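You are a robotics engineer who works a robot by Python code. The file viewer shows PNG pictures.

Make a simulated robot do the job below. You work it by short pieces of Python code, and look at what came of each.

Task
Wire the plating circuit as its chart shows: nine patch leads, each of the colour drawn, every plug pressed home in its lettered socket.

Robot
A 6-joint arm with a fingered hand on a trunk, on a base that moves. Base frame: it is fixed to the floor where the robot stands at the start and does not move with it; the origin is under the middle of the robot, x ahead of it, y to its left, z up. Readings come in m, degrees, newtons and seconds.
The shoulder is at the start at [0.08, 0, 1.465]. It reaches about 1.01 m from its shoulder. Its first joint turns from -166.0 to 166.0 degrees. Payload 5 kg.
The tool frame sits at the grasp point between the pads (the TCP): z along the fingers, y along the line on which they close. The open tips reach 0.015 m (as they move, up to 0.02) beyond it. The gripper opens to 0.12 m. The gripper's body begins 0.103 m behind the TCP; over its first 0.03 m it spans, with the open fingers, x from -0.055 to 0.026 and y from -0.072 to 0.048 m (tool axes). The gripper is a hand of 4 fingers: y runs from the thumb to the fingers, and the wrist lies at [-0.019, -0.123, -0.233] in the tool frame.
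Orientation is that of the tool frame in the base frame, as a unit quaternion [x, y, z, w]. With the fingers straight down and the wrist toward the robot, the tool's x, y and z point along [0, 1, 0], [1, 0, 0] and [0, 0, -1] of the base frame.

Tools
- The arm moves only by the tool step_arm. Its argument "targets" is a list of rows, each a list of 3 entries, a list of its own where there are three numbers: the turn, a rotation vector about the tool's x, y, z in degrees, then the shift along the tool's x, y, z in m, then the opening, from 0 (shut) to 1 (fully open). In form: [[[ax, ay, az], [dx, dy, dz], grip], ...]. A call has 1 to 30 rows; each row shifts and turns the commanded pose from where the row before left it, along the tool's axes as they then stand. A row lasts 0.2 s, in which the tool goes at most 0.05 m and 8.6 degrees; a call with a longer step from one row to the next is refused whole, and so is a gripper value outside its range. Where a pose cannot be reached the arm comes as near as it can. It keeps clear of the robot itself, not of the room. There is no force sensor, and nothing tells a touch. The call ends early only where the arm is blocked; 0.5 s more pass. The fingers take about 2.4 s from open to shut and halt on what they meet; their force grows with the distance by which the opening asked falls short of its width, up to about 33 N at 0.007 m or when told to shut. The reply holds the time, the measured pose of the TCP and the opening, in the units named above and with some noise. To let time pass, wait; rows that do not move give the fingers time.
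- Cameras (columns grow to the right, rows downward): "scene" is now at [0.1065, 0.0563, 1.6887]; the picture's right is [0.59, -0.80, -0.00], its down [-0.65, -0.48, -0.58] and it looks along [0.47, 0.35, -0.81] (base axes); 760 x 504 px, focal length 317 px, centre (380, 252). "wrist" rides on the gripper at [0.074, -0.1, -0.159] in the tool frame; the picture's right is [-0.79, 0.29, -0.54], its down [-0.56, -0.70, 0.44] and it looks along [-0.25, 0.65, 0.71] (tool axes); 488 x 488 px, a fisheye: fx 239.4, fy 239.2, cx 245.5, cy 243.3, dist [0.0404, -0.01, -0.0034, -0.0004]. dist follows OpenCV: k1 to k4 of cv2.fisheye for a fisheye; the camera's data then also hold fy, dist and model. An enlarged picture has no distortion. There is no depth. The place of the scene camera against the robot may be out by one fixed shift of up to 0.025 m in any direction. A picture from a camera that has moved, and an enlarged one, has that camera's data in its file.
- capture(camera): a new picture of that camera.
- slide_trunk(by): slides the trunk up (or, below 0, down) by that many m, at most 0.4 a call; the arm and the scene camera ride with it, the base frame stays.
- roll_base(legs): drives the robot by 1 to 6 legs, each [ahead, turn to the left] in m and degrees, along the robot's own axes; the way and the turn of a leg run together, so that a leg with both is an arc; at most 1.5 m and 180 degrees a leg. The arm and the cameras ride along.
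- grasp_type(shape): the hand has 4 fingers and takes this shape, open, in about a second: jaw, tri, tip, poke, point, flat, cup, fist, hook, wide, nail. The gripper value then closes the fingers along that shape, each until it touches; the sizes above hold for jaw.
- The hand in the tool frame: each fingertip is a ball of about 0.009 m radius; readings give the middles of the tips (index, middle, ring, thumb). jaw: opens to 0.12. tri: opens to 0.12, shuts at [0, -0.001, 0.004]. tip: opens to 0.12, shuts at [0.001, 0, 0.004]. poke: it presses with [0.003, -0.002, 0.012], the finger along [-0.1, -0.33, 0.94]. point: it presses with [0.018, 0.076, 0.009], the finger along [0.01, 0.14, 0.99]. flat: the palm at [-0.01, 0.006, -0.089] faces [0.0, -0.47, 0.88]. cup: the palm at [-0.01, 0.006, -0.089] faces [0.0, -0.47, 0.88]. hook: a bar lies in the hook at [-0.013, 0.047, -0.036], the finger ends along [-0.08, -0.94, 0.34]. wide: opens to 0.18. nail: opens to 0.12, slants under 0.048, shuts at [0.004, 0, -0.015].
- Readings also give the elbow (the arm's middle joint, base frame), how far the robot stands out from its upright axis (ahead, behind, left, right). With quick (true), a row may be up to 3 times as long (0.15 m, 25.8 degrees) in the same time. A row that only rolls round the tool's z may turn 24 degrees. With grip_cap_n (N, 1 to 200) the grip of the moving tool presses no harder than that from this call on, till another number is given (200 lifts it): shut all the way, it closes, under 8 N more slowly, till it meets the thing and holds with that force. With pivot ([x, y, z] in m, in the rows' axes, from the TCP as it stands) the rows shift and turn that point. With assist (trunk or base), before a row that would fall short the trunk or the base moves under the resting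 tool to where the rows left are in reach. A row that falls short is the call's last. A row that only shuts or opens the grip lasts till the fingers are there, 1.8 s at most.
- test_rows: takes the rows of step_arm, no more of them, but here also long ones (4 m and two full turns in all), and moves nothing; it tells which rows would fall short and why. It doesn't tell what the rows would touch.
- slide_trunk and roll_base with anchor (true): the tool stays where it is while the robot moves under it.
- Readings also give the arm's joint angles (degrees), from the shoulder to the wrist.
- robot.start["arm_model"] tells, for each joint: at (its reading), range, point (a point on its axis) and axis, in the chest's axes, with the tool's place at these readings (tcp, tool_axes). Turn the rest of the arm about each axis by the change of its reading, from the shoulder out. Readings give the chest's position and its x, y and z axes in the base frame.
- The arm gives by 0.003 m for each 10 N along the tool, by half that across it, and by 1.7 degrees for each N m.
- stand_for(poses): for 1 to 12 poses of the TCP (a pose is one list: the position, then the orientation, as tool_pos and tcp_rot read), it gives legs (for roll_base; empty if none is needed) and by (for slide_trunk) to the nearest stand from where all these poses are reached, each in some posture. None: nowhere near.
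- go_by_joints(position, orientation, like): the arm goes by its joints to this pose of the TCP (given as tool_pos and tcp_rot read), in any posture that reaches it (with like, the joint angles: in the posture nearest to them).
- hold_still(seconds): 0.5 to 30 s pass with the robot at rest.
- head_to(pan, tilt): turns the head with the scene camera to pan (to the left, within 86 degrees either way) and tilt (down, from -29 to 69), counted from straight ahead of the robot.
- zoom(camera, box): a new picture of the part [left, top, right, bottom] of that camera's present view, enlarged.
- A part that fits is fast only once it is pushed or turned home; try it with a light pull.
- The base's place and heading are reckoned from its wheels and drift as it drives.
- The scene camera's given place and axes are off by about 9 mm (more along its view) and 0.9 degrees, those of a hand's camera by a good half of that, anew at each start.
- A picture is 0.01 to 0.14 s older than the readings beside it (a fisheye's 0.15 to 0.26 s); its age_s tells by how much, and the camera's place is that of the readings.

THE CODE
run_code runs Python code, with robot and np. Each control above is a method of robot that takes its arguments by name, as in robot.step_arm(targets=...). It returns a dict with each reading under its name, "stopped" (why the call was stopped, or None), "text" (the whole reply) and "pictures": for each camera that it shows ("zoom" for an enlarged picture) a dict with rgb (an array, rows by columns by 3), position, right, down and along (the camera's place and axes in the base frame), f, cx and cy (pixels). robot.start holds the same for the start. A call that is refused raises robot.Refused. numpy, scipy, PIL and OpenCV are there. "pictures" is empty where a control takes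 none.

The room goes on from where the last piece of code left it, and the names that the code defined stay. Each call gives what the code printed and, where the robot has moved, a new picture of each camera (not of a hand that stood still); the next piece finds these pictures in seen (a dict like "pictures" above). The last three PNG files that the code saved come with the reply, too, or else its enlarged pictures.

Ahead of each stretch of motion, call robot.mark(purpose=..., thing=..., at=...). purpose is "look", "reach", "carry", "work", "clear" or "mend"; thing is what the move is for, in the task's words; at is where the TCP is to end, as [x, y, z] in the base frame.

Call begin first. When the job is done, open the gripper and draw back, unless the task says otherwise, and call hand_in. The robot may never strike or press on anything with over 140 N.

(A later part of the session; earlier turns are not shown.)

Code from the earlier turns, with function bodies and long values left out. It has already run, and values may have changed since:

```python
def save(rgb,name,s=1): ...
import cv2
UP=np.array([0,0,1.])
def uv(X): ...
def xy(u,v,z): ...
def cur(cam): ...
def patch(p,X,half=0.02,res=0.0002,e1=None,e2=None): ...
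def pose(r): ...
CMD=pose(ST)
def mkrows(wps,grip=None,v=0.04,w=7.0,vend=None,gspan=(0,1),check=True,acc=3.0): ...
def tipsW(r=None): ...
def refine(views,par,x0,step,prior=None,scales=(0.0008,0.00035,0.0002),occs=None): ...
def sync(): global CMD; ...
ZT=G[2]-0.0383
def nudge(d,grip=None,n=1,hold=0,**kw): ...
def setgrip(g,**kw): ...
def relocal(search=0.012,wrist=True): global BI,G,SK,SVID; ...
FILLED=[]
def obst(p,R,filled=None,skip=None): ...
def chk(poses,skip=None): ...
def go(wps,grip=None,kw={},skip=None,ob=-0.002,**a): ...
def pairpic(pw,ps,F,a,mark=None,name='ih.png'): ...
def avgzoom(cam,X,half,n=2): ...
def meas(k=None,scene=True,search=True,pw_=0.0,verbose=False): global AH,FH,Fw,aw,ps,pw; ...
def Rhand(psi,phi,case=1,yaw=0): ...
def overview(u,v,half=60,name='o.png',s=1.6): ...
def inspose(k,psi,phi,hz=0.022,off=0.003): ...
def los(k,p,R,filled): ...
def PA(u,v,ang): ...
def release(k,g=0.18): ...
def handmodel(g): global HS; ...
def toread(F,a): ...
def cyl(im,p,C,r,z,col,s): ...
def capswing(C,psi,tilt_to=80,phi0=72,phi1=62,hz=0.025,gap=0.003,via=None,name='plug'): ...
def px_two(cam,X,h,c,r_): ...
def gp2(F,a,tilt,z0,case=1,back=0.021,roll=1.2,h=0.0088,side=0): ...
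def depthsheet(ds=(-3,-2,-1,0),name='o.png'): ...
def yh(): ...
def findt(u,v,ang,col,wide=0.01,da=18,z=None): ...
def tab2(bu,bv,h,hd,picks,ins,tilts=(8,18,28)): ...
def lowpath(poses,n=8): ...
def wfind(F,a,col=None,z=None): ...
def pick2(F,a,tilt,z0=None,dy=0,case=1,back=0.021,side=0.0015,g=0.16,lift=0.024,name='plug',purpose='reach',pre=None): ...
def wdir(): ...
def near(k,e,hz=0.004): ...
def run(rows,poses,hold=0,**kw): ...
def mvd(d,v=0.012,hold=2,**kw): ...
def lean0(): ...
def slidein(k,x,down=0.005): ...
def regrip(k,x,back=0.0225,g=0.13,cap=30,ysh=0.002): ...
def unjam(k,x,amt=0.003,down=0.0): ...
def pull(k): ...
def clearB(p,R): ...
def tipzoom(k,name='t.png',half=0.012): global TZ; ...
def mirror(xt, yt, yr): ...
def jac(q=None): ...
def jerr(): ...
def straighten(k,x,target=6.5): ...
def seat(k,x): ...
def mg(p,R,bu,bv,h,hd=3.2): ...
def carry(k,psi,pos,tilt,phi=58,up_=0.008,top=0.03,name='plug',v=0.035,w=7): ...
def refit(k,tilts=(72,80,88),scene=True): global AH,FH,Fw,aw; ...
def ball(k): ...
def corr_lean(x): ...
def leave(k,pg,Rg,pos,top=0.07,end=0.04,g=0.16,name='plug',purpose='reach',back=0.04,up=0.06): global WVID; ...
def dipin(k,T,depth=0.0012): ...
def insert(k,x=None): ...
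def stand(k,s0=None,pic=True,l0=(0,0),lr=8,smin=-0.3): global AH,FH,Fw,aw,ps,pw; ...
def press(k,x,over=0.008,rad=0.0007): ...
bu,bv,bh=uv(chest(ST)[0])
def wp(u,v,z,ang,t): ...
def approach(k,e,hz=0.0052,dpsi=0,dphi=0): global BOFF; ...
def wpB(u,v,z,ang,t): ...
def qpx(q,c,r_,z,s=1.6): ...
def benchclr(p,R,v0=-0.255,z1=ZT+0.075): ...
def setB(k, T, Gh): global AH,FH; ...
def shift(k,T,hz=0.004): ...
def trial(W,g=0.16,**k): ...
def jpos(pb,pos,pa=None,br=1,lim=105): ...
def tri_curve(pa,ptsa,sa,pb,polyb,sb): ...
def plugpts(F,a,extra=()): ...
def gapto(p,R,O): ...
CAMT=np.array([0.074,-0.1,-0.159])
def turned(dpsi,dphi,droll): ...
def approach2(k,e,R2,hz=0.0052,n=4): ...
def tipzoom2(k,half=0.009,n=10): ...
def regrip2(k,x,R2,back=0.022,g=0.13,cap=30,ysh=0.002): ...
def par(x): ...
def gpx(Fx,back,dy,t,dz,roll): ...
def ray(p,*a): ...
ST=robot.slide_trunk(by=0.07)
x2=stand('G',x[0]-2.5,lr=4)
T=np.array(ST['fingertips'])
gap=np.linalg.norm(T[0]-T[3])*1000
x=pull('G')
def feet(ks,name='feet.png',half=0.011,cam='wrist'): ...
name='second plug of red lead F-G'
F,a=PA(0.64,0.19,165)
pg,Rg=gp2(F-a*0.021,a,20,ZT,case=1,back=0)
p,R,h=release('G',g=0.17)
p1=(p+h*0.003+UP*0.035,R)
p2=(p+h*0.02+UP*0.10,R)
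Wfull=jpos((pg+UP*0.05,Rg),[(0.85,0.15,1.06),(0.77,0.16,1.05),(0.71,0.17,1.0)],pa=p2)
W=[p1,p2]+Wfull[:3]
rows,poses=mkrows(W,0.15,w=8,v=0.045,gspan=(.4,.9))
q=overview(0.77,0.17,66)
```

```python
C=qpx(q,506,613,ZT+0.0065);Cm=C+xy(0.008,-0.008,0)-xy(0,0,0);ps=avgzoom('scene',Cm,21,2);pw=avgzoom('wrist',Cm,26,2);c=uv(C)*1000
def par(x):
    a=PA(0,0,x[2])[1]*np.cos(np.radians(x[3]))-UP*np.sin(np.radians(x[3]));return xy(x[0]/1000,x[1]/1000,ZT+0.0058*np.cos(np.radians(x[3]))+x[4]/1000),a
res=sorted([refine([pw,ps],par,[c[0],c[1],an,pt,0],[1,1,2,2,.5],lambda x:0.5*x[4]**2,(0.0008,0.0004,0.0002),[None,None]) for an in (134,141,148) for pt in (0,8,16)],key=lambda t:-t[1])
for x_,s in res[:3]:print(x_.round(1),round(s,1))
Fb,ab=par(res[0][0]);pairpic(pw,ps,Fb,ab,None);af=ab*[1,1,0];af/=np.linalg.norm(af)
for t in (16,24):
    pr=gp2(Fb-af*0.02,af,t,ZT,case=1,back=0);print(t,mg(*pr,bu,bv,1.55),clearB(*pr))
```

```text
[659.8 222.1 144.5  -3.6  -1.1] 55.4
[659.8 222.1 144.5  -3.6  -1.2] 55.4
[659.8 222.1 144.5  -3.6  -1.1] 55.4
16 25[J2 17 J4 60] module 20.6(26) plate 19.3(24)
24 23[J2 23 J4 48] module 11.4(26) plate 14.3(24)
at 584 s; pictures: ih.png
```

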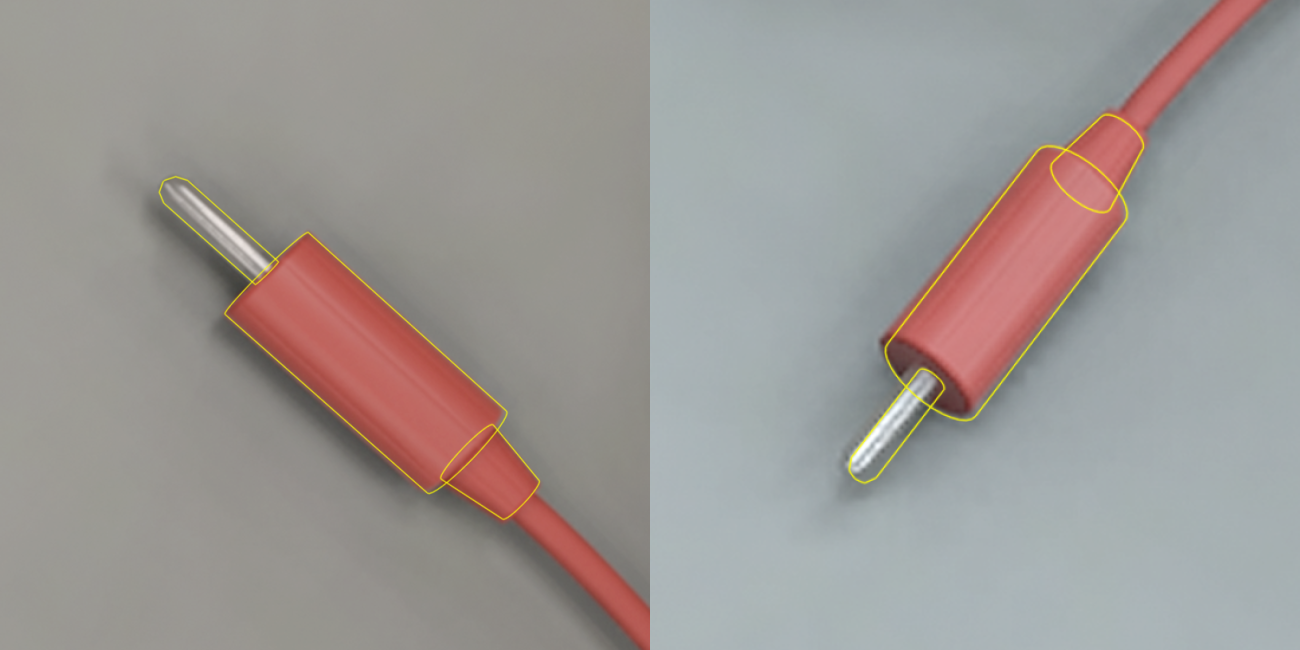

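```python
Fs,as_,im=findt(0.66,0.2225,144,'r',wide=0.002,da=5);TL=21
pg,Rg=gp2(Fs-as_*0.021,as_,TL,ZT,case=1,back=0)
W=jpos((pg+UP*0.05+as_*0.008,Rg),[(0.682,0.197,0.945)])+[(pg+UP*0.028+as_*0.004,Rg)]
rows,poses=mkrows(W,0.15,w=8,v=0.04);chk(poses);robot.mark(purpose='reach',thing=name,at=pg.tolist());run(rows,poses,hold=2);sync();WVID=None
F2,a2=wfind(Fs,as_)
```

```text
plug [0.6598 0.2232 0.8568] ang 142.2 score 28.9 shift [-0.5  0.3  0. ]
plan: rows 7 margin 10 jump 0 min|j6| 95 clear [0.029 0.227 0.027] qend [ 35.  17.   0.  64.  40. -95. -78.]
nearest obstacle S 57
t 586.2 stop None tcp [0.6723 0.2156 0.8755] err mm [0.5 0.7 4.1] deg [-0.11 -0.03  0.4 ] w 0.0193 tips [0.0053, 0.0187, -0.0154] [0.0035, -0.0193, -0.0163]
wrist fit shift [ 0.6 -2.1  0. ] dang 4.0 score 22.1
at 586 s; pictures: scene, wrist, b.png
```

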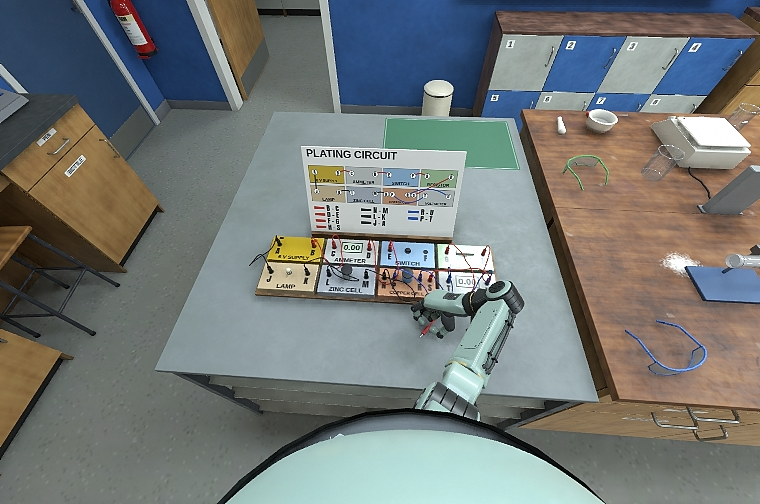

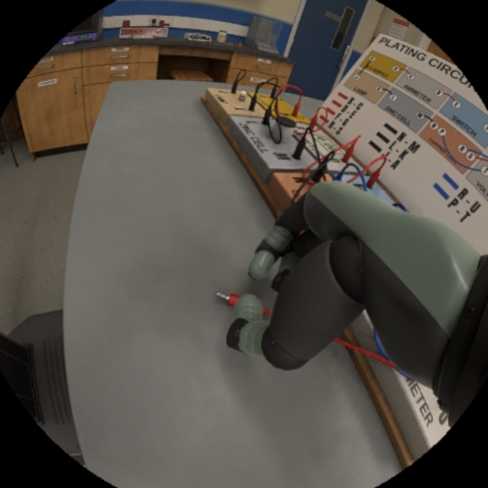

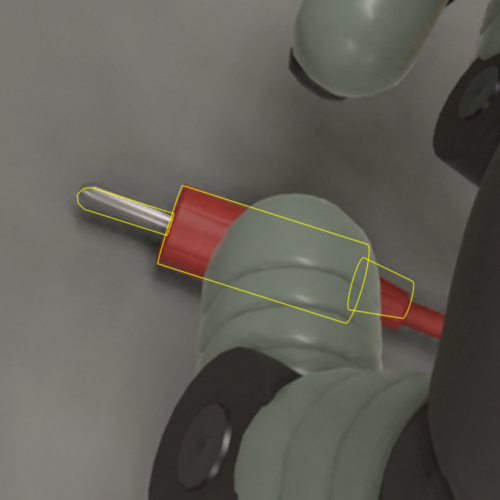

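```python
Fm=(Fs+F2)/2;pg,Rg=gp2(Fm-as_*0.021,as_,TL,ZT,case=1,back=0,side=0.0005)
go([(pg+UP*0.012,Rg),(pg-UP*0.0015,Rg)],0.15,v=0.02,check=False)
T=tipsW()[[0,3]];hh=(T[:,2]-ZT);print('tips above table',(hh*1000).round(1),'mid-plug',(uv(T.mean(0)-(Fm-as_*0.021))*1000).round(1))
assert hh.mean()<0.0112
setgrip(0,grip_cap_n=5)
robot.mark(purpose='carry',thing=name,at=(pg+UP*0.024).tolist())
r=nudge([0,0,0.024],n=3);T=np.array(r['fingertips']);gap=1000*np.linalg.norm(T[0]-T[3]);print('tip gap %.1f'%gap);sync();handmodel(0)
t=np.radians(90-TL);AH=np.array([np.sin(t),0,np.cos(t)]);mid=(T[0]+T[3])/2
FH=mid+np.array([0,-0.001,0])+AH*0.0195+np.array([-AH[2],0,AH[0]])*0.0055
```

```text
plan: rows 5 margin 19 jump 0 min|j6| 90 clear [-0.001  0.234 -0.003] qend [ 35.  20.   0.  54.  40. -90. -82.]
nearest obstacle S 52
t 587.7 stop None tcp [0.6769 0.2104 0.8438] err mm [ 1.4 -1.5  1.9] deg [ 0.15 -0.19  0.07] w 0.0199 tips [0.0053, 0.0187, -0.0154] [0.0038, -0.0185, -0.0162]
tips above table [9.4 9. ] mid-plug [1.2 0.1 3.4]
t 588.4 stop None tcp [0.6764 0.2092 0.8435] err mm [ 0.8 -2.6  1.6] deg [ 0.13 -0.3   0.07] w 0.0122 tips [0.0047, 0.0133, -0.0149] [0.004, -0.0158, -0.017]
t 589.4 stop None tcp [0.6773 0.2111 0.863 ] err mm [ 1.7 -0.7 -2.9] deg [ 0.09 -0.05 -0.05] w 0.0063 tips [0.0048, 0.0112, -0.0158] [0.0028, -0.0151, -0.0167]
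tip gap 26.4
at 589 s; pictures: scene, wrist
```

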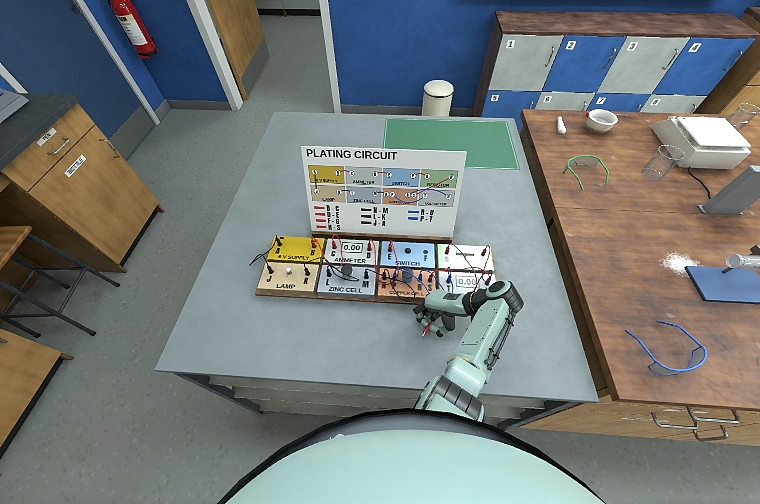

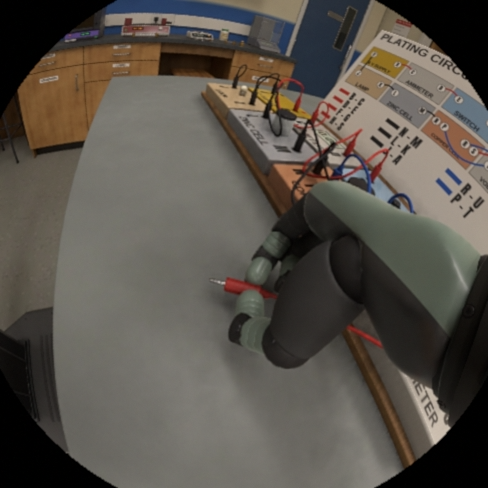

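```python
for psi in (53,56,59):
    p_,R_=inspose('F',psi,53);print(psi,'L %.0f'%(los('F',p_,R_,FILLED)*1000),{k_:round(v_*1000) for k_,v_ in obst(p_,R_).items() if v_<0.025},uv(p_+R_@CAMT))
carry('F',56,[(0.675,0.215,0.94),(0.72,0.215,1.01),(0.80,0.212,1.05),(0.89,0.208,1.03)],71,phi=53,top=0.04,name=name,w=8,up_=0.009)
e=meas('F',scene=False);tipzoom('F',half=0.018)
```

```text
53 L 0 {'btn': 14, 'S': 20, 'R': 20} [0.7476 0.2387 0.9348]
56 L 6 {'btn': 13, 'S': 19, 'R': 20} [0.7465 0.2289 0.9348]
59 L 8 {'btn': 13, 'S': 19, 'R': 21} [0.7459 0.2191 0.9348]
plan: rows 17 margin 18 jump 1 min|j6| 28 clear [0.02  0.035 0.019] qend [  16.   18.    0.   62.   44.  -28. -117.]
(0.68 0.21 -0.016) (0.68 0.21 0.015) (0.69 0.21 0.077) (0.73 0.21 0.129) (0.79 0.21 0.156) (0.86 0.21 0.147) (0.92 0.21 0.107) (0.95 0.21 0.055) (0.95 0.21 0.032)
nearest obstacle G 26
t 593.3 stop None tcp [0.9513 0.2049 0.9263] err mm [-1.4 -0.1  0.8] deg [0.09 0.39 0.07] w 0.0036 tips [0.0051, 0.0097, -0.0142] [0.0024, -0.0141, -0.0155]
scene: few sockets 0
W221 F0.90 res 0.00 [-0.6  0.2 -0.1] [-0.03 -0.07  0.01]
in hand F [22.4 -4.2 -0.5] tilt 70.4 yaw -6.9 tip [35.4 -5.9  4.2] grip back 22.4 off [-2.4  0.7  6.9]
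ball-socket mm [-0.2 -1.4  8.1] axis [-0.319  0.071 -0.945] lean 19.1
tipzoom: far [ 1.   -0.04 -0.  ] right [-0.04 -1.    0.  ] elev 22.3
at 593 s; pictures: scene, wrist, ih.png, t.png
```

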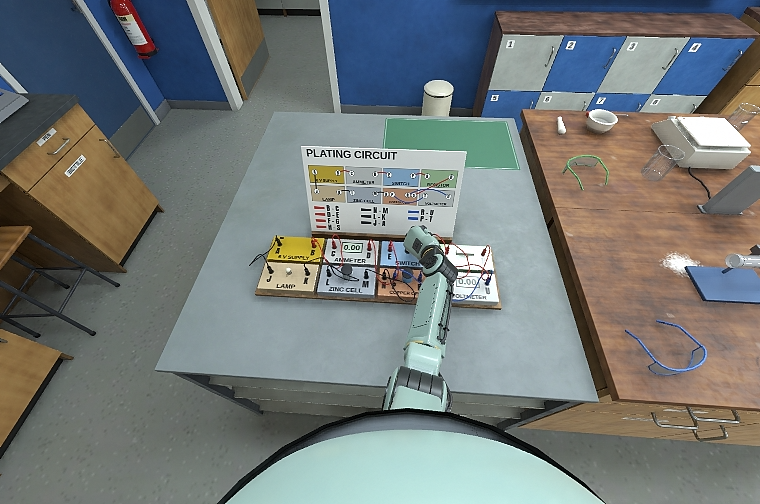

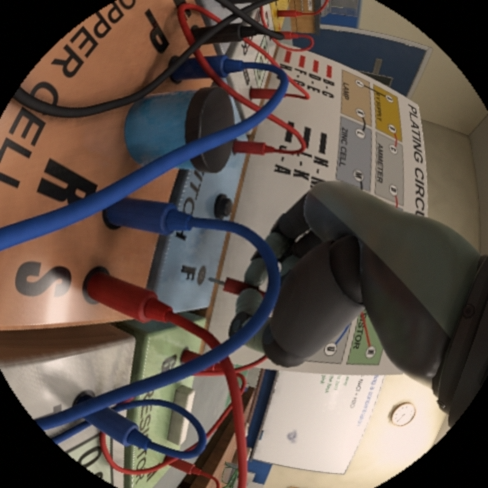

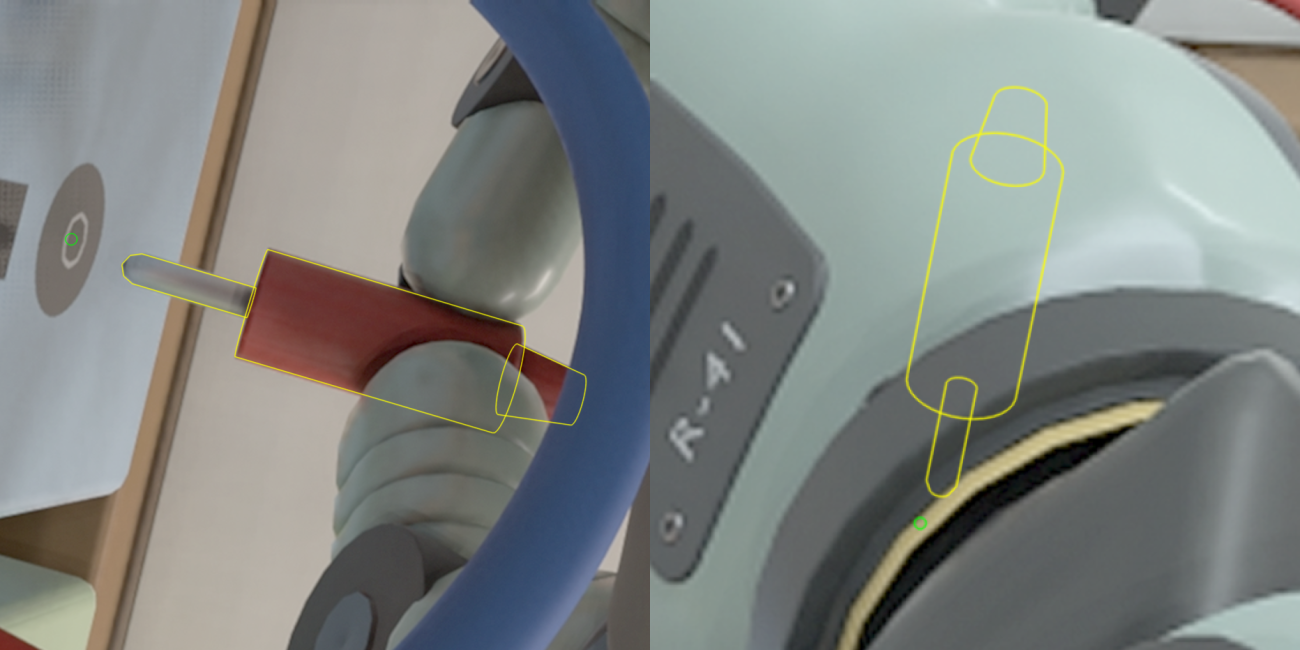

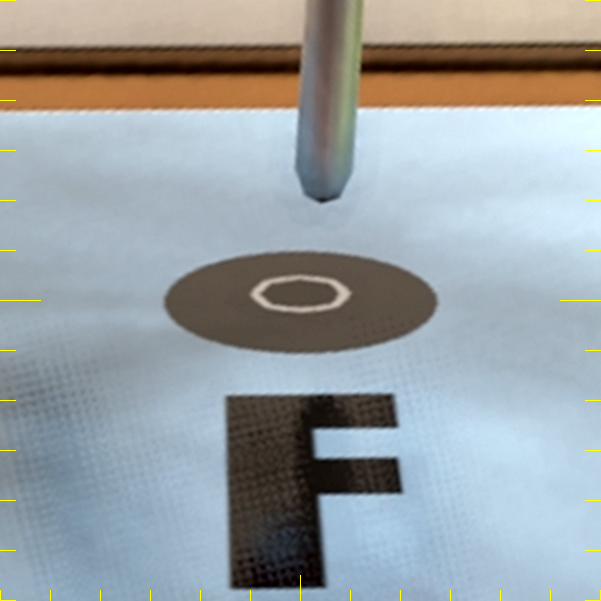

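```python
e=approach('F',e,hz=0.004)
```

```text
nearest obstacle G 27
t 594.2 stop None tcp [0.9518 0.2067 0.9223] err mm [0.3 0.4 0.1] deg [ 0.02  0.1  -0.01] w 0.0036 tips [0.0051, 0.0097, -0.0142] [0.0024, -0.0141, -0.0155]
W222 F0.85 res 0.00 [ 0.4 -0.6  0.2] [0.07 0.06 0.  ]
tipzoom: far [ 1.   -0.04 -0.  ] right [-0.04 -1.    0.  ] elev 20.8
by readings: far 0.3 right -0.5 height 4.1
at 594 s; pictures: scene, wrist, t.png
```

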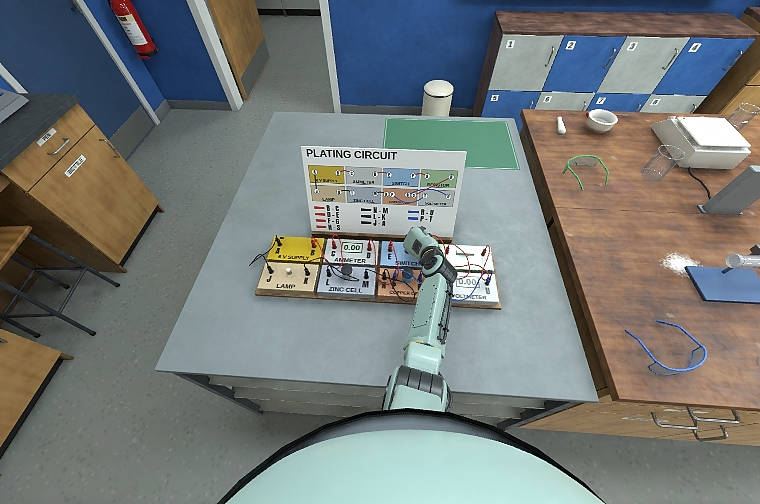

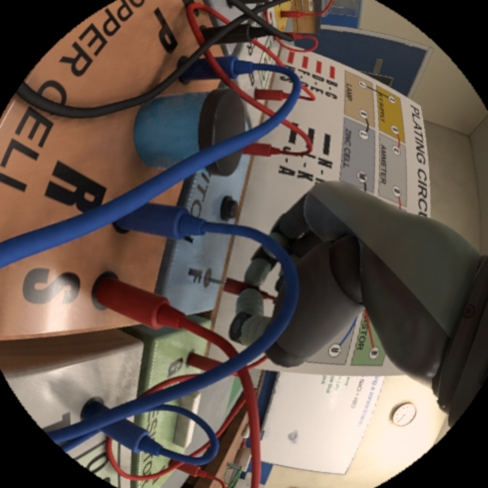

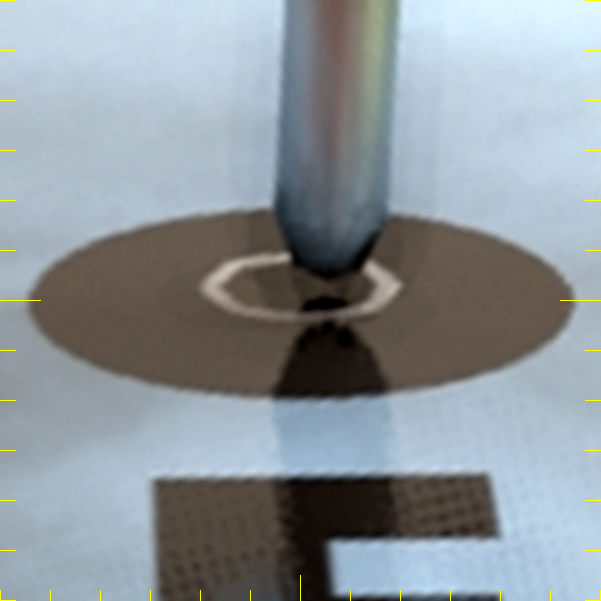

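```python
T=mirror(329,276,318);dipin('F',T,depth=0.0018)
x=stand('F',12,l0=lean0(),lr=6)
```

```text
by mirror: far 0.3 right 0.9 ball height 2.3 [ 0.2 -0.9  2.3]
t 595.1 stop None tcp [0.9508 0.208  0.9186] err mm [-0.4  0.8  0.4] deg [-0.08  0.12  0.04] w 0.0036 tips [0.0051, 0.0097, -0.0142] [0.0024, -0.0141, -0.0155]
   asked [-0.2  0.9 -4.1] went [-1.   1.2 -3.7]
W223 F0.80 res 0.00 [-0.  -0.6  0.1] [ 0.07 -0.    0.01]
tipzoom: far [ 1.   -0.05 -0.  ] right [-0.05 -1.    0.  ] elev 19.9
W224 F0.80 res 0.00 [-0.  -0.6  0.1] [ 0.07 -0.    0.01]
in hand F [21.9 -5.  -1.1] tilt 64.7 yaw -4.8 tip [34.5 -6.1  4.9] grip back 22.4 off [-2.1 -0.9  4.2]
pin showing 11.9 mm, top leans fwd 12.7 left -2.8 deg [ 0.1 -0. ] score 32.7
at 595 s; pictures: scene, wrist, t.png, ih.png
```

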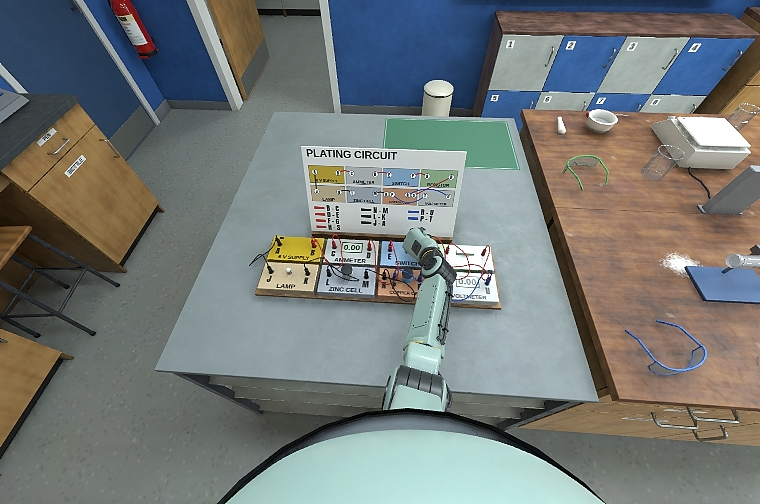

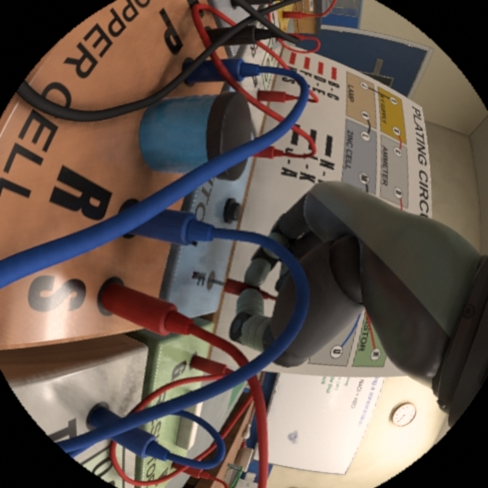

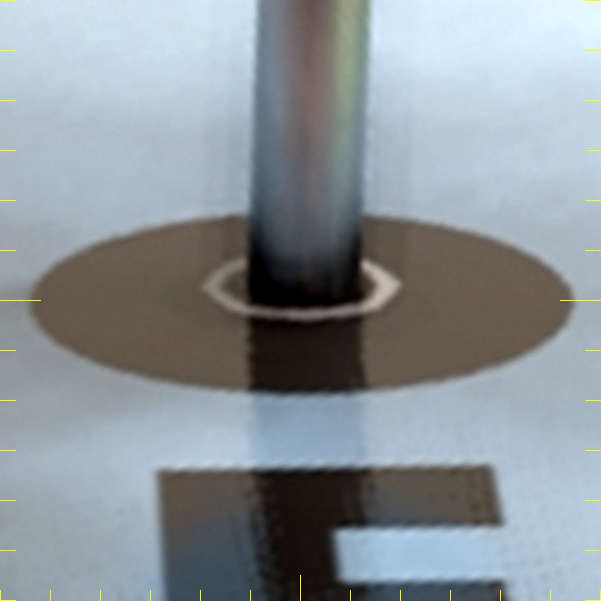

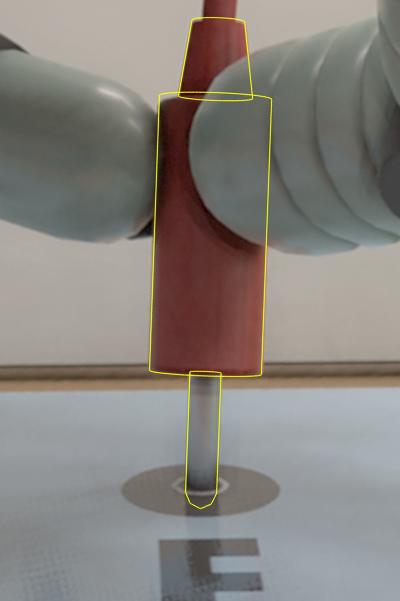

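```python
x[1]=15.3
x=straighten('F',x)
print({k_:round(v_*1000,1) for k_,v_ in obst(*pose(ST)).items() if v_<0.025})
```

```text
shift [-9.6  1.7 -0. ] down 6.2
nearest obstacle btn 17
t 596.6 stop None tcp [0.9411 0.2091 0.9133] err mm [-0.5  0.2  0.1] deg [-0.08  0.08 -0.21] w 0.0041 tips [0.0051, 0.0104, -0.0137] [0.003, -0.0147, -0.0173]
no sockets
in hand F [16.4 -2.   3. ] tilt 49.1 yaw 2.7 tip [27.  -1.4 12.1] grip back 21.4 off [-3.8 -0.9  4.5]
pin showing 9.4 mm, top leans fwd -4.4 left -0.1 deg [ 0.2 -0.2] score 37.3
{'btn': np.float64(16.4), 'S': np.float64(24.5)}
at 597 s; pictures: scene, wrist, ih.png
```

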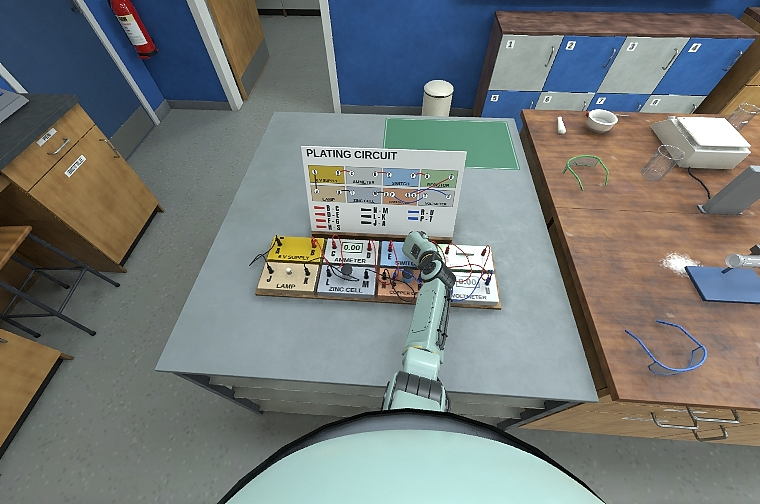

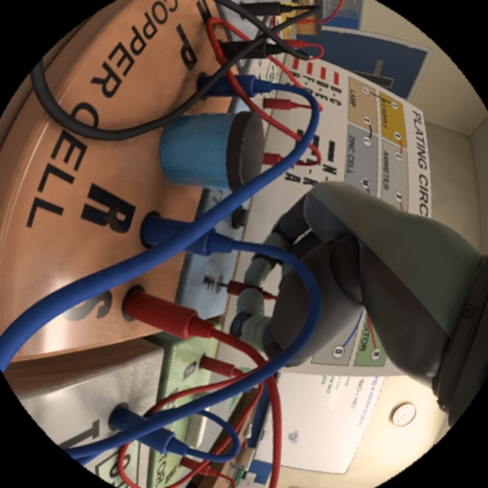

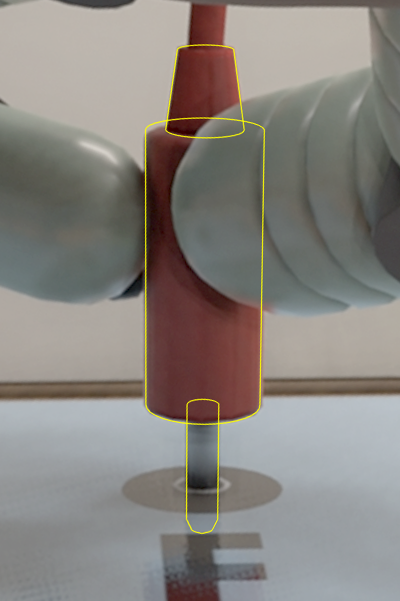

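```python
x[1]=-2;x[3]=x[4]=0
x=slidein('F',x,0.003)
if x[0]<9.5 and np.hypot(x[1],x[2])<6:
    x[1]*=0.5;x[3]=x[4]=0;x=regrip('F',x,back=0.022);T=np.array(ST['fingertips']);print('gap',np.linalg.norm(T[0]-T[3])*1000)
print({k_:round(v_*1000,1) for k_,v_ in obst(*pose(ST)).items() if v_<0.025})
```

```text
t 597.5 stop None tcp [0.9422 0.2094 0.9108] err mm [-0.5  0.4  0.6] deg [-0.08  0.12  0.04] w 0.0034 tips [0.0051, 0.0104, -0.0137] [0.003, -0.0147, -0.0173]
no sockets
in hand F [17.3 -2.8  2.1] tilt 52.8 yaw -0.0 tip [28.4 -2.8 10.6] grip back 21.2 off [-3.6 -0.7  4.8]
pin showing 6.2 mm, top leans fwd 0.2 left -0.1 deg [ 0.1 -0.9] score 34.2
t 600.5 stop None tcp [0.9465 0.2029 0.9092] err mm [ 0.2 -1.3 -1.4] deg [-0.08  0.12  0.04] w 0.0062 tips [0.0045, 0.0111, -0.0159] [0.0029, -0.0124, -0.0179]
   asked [ 3.6 -4.8  0.4] went [ 4.2 -6.5 -1.6]
no sockets
in hand F [19.3 -1.1 -3.3] tilt 52.7 yaw 0.6 tip [30.5 -1.   5.2] grip back 20.7 off [-0.8 -0.6  1.1]
pin showing 5.5 mm, top leans fwd -0.3 left -0.6 deg [ 0.  -0.2] score 33.4
gap 23.63916242171029
{'btn': np.float64(16.2)}
at 600 s; pictures: scene, wrist, ih.png
```

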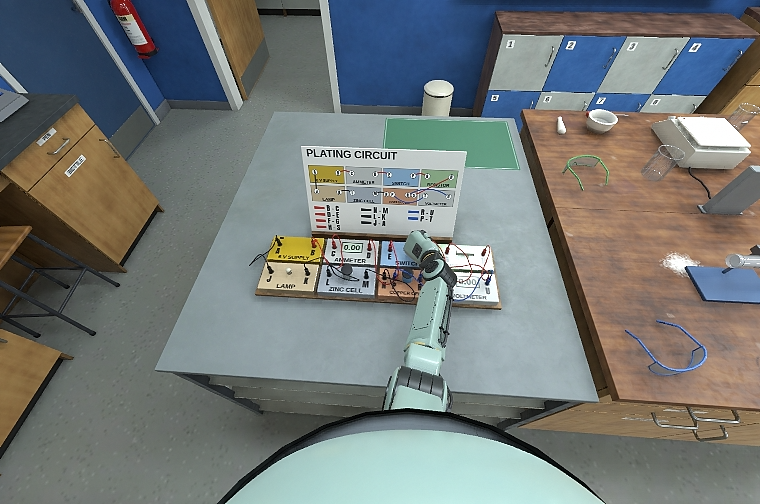

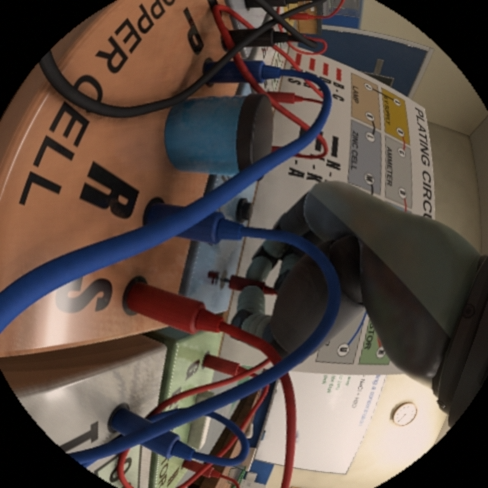

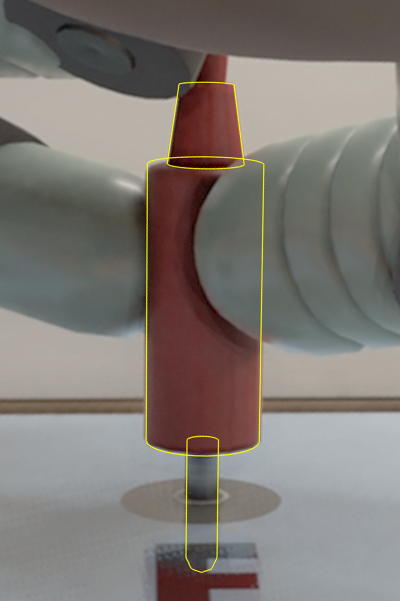

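```python
x[3]=x[4]=0
x=press('F',x)
print({k_:round(v_*1000,1) for k_,v_ in obst(*pose(ST)).items() if v_<0.025})
```

```text
t 601.8 stop None tcp [0.9476 0.2054 0.9025] err mm [1.9 0.8 6.3] deg [-0.11 -0.09  0.33] w 0.0067 tips [0.0045, 0.0111, -0.0159] [0.002, -0.0122, -0.0181]
no sockets
in hand F [18.  -1.5 -5.1] tilt 53.9 yaw -0.6 tip [29.4 -1.6  3.2] grip back 19.0 off [-0.5 -0.7  0.7]
pin showing 0.3 mm, top leans fwd 1.1 left -0.4 deg [ 0.1 -0.2] score 24.1
tipzoom: far [ 1.   -0.03 -0.  ] right [-0.03 -1.    0.  ] elev 14.5
{'btn': np.float64(9.9), 'S': np.float64(22.9), 'R': np.float64(23.4)}
at 602 s; pictures: scene, wrist, ih.png, t.png
```

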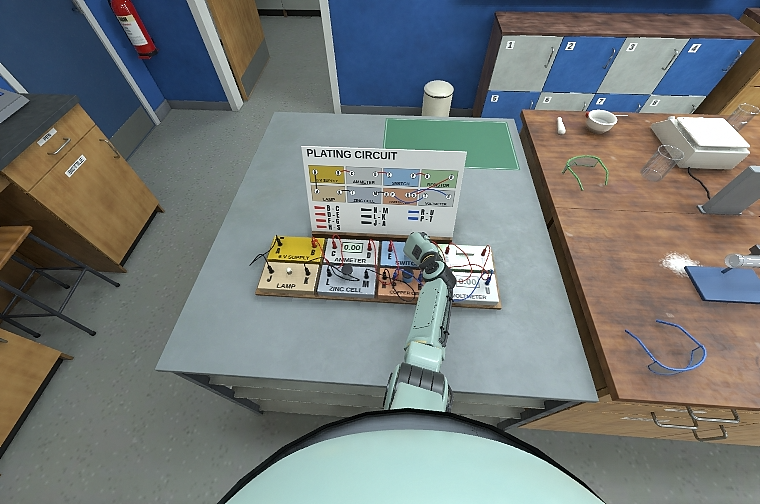

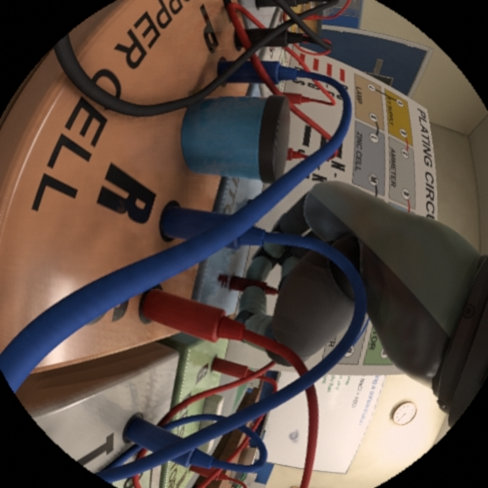

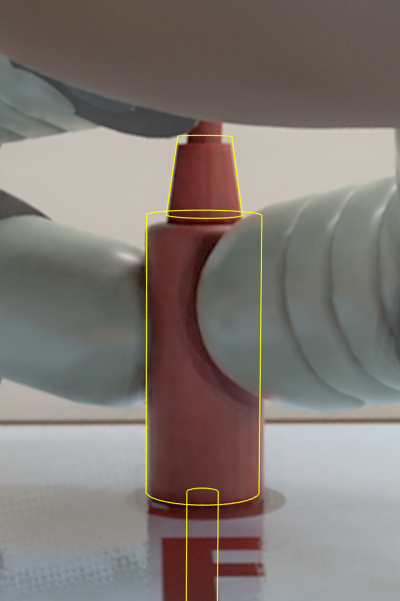

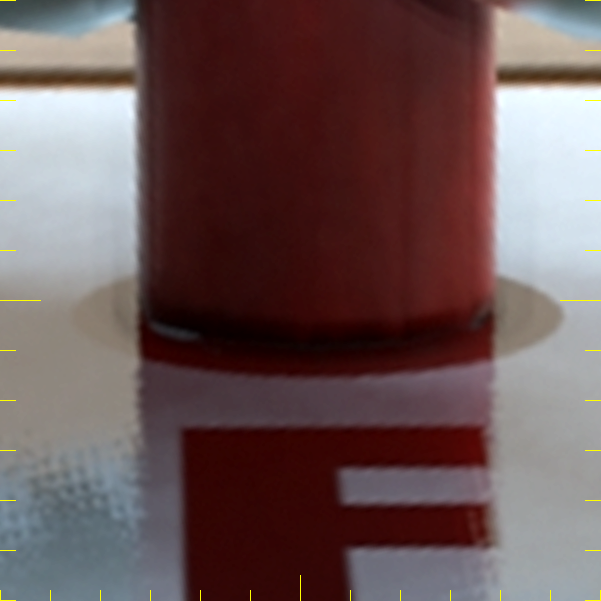

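```python
x=pull('F');feet('FGPTSR')
```

```text
t 603.5 stop None tcp [0.9475 0.205  0.9066] err mm [ 0.7 -0.1 -0.9] deg [-0.05 -0.01 -0.1 ] w 0.007 tips [0.0049, 0.012, -0.0139] [0.0033, -0.015, -0.0167]
hand rose 4.1
no sockets
in hand F [21.7 -1.4 -1. ] tilt 52.6 yaw 2.4 tip [32.8 -0.8  7.5] grip back 22.7 off [-0.4 -0.9  0.5]
pin showing -0.4 mm, top leans fwd -1.3 left -1.9 deg [-0.2 -0.2] score 28.4
F holds
at 603 s; pictures: scene, wrist, ih.png, feet.png
```

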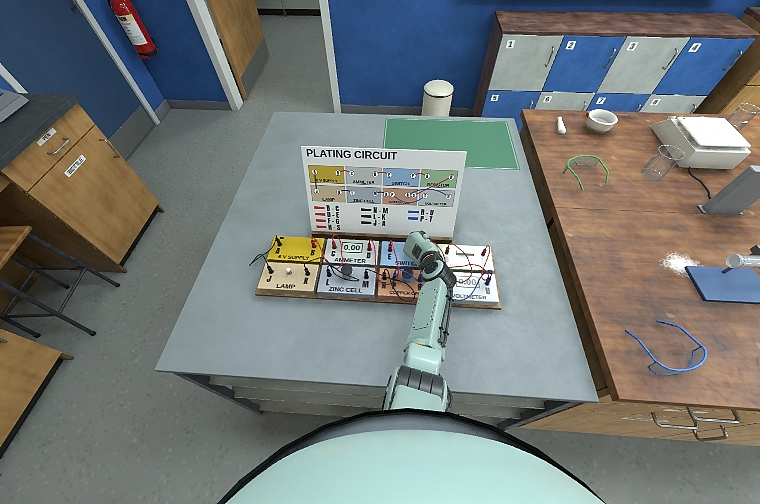

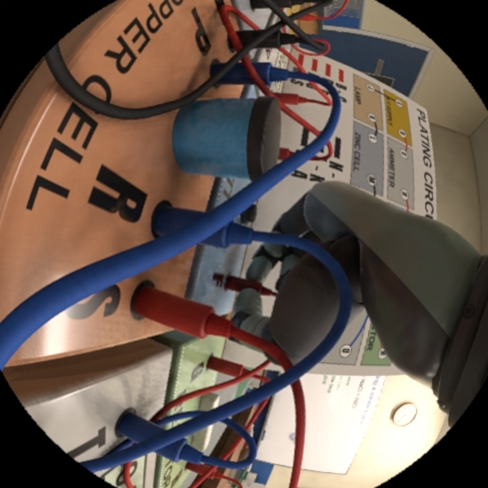

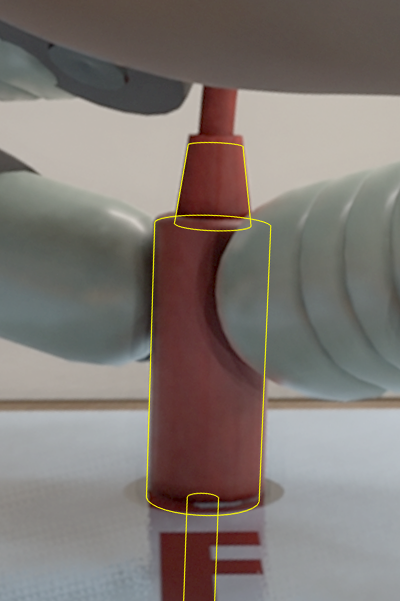

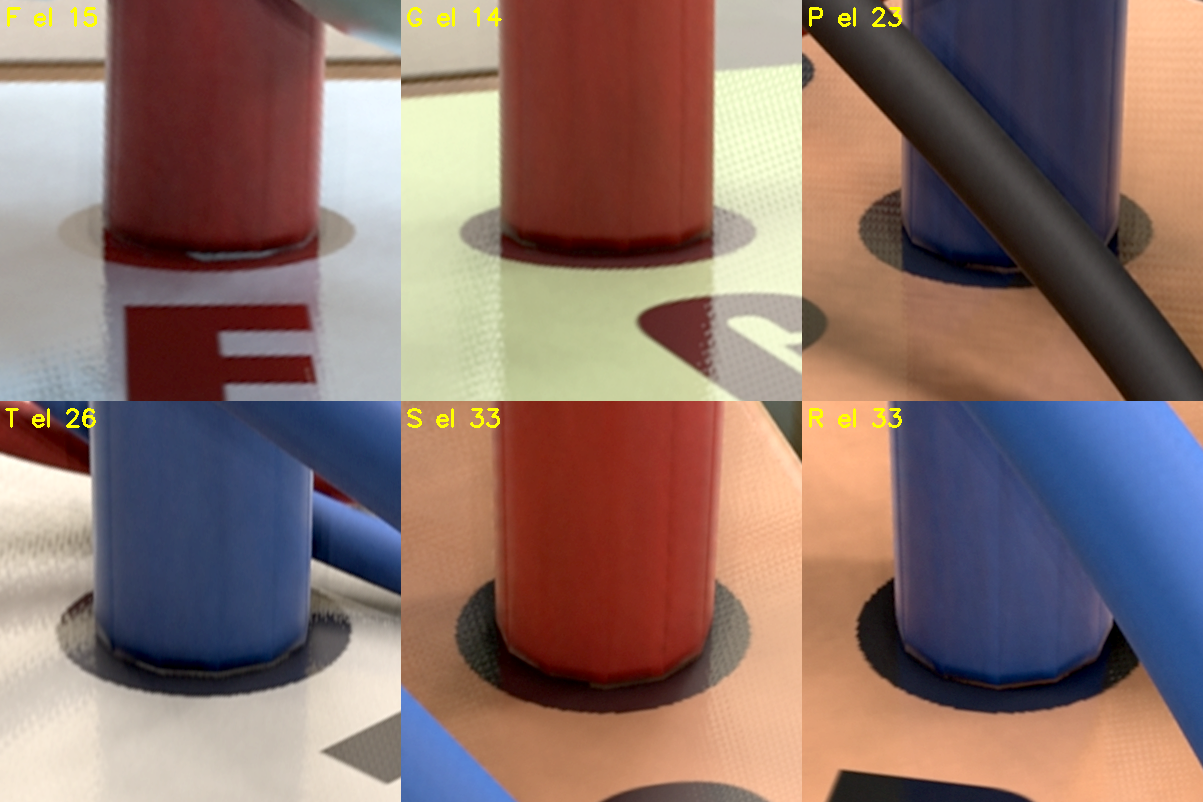

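```python
p,R,h=release('F',g=0.17);handmodel(0.17)
p1=(p+h*0.003+UP*0.035,R);p2=(p+h*0.02+UP*0.11,R)
end=(xy(0.62,0.02,1.06),Rhand(105,66,1));print(mg(*end,bu,bv,1.55))
W=[p1,p2]+jpos(end,[(0.85,0.18,1.08),(0.74,0.11,1.085)],pa=p2)
rows,poses=mkrows(W,0.6,w=8,v=0.042,gspan=(.55,1));lowpath(poses);assert chk(poses,'F')>0
robot.mark(purpose='clear',thing='wired plating circuit',at=end[0].tolist());run(rows,poses,hold=3);sync();WVID=None
q1=overview(0.88,0.56,52,'o1.png');q2=overview(0.88,0.19,54,'o2.png');q3=overview(1.06,0.37,88,'o3.png')
```

```text
t 605.0 stop None tcp [0.9479 0.2055 0.9077] err mm [1.1 0.5 0.2] deg [-0.08  0.12  0.04] w 0.0213 tips [0.0038, 0.0201, -0.0153] [0.0031, -0.0206, -0.016]
-7[J2 17 J4 79]
plan: rows 16 margin -7 jump 1 min|j6| 26 clear [0.015 0.035 0.014] qend [  70.   17.    0.   79.   72. -122. -169.]
Traceback (most recent call last):
  File "code324", line 5, in <module>
    rows,poses=mkrows(W,0.6,w=8,v=0.042,gspan=(.55,1));lowpath(poses);assert chk(poses,'F')>0
               ~~~~~~^^^^^^^^^^^^^^^^^^^^^^^^^^^^^^^^^
  File "code16", line 58, in mkrows
    if check and (min(mg)<1 or jump>25 or cl[0]<0.0 or cl[1]<0.005): raise Exception('bad plan')
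                                                                     ^^^^^^^^^^^^^^^^^^^^^^^^^^^
Exception: bad plan
at 605 s; pictures: scene, wrist
```

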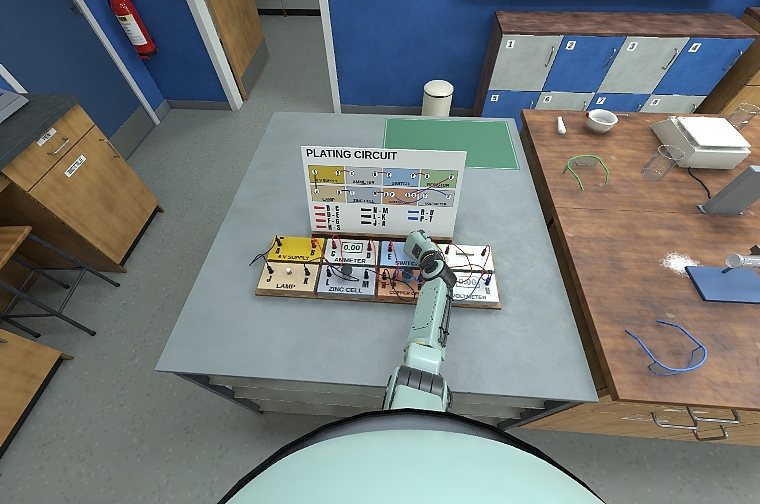

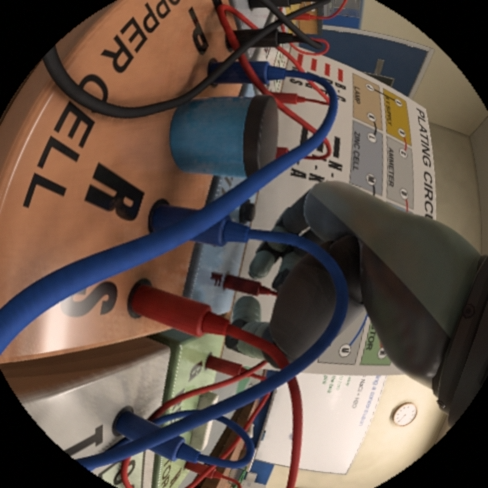

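```python
end=(xy(0.63,0.04,1.06),Rhand(80,58,1));print(mg(*end,bu,bv,1.55))
W=[p1,p2]+jpos(end,[(0.85,0.18,1.08),(0.74,0.12,1.085)],pa=p2)
rows,poses=mkrows(W,0.6,w=8,v=0.042,gspan=(.55,1));lowpath(poses);assert chk(poses,'F')>0
robot.mark(purpose='clear',thing='wired plating circuit',at=end[0].tolist());run(rows,poses,hold=3);sync();WVID=None
q1=overview(0.88,0.56,52,'o1.png');q2=overview(0.88,0.19,54,'o2.png');q3=overview(1.06,0.37,88,'o3.png')
```

```text
13[J2 2 J4 103]
plan: rows 15 margin 13 jump 1 min|j6| 26 clear [0.015 0.035 0.014] qend [  68.    2.    0.  104.   67. -102. -147.]
(0.95 0.21 0.019) (0.95 0.21 0.036) (0.94 0.21 0.068) (0.93 0.21 0.107) (0.91 0.21 0.140) (0.88 0.19 0.163) (0.85 0.18 0.181) (0.81 0.16 0.189) (0.78 0.14 0.191) (0.74 0.12 0.189) (0.71 0.10 0.185) (0.68 0.07 0.177) (0.65 0.06 0.170) (0.64 0.04 0.167) (0.63 0.04 0.165)
nearest obstacle btn 18
t 609.1 stop None tcp [0.6288 0.0402 1.0608] err mm [-1.2  0.2  0.8] deg [-0.06 -0.3  -0.46] w 0.0715 tips [-0.0003, 0.0455, 0.0048] [0.0015, -0.0461, 0.0029]
at 609 s; pictures: scene, wrist, o1.png, o2.png, o3.png
```

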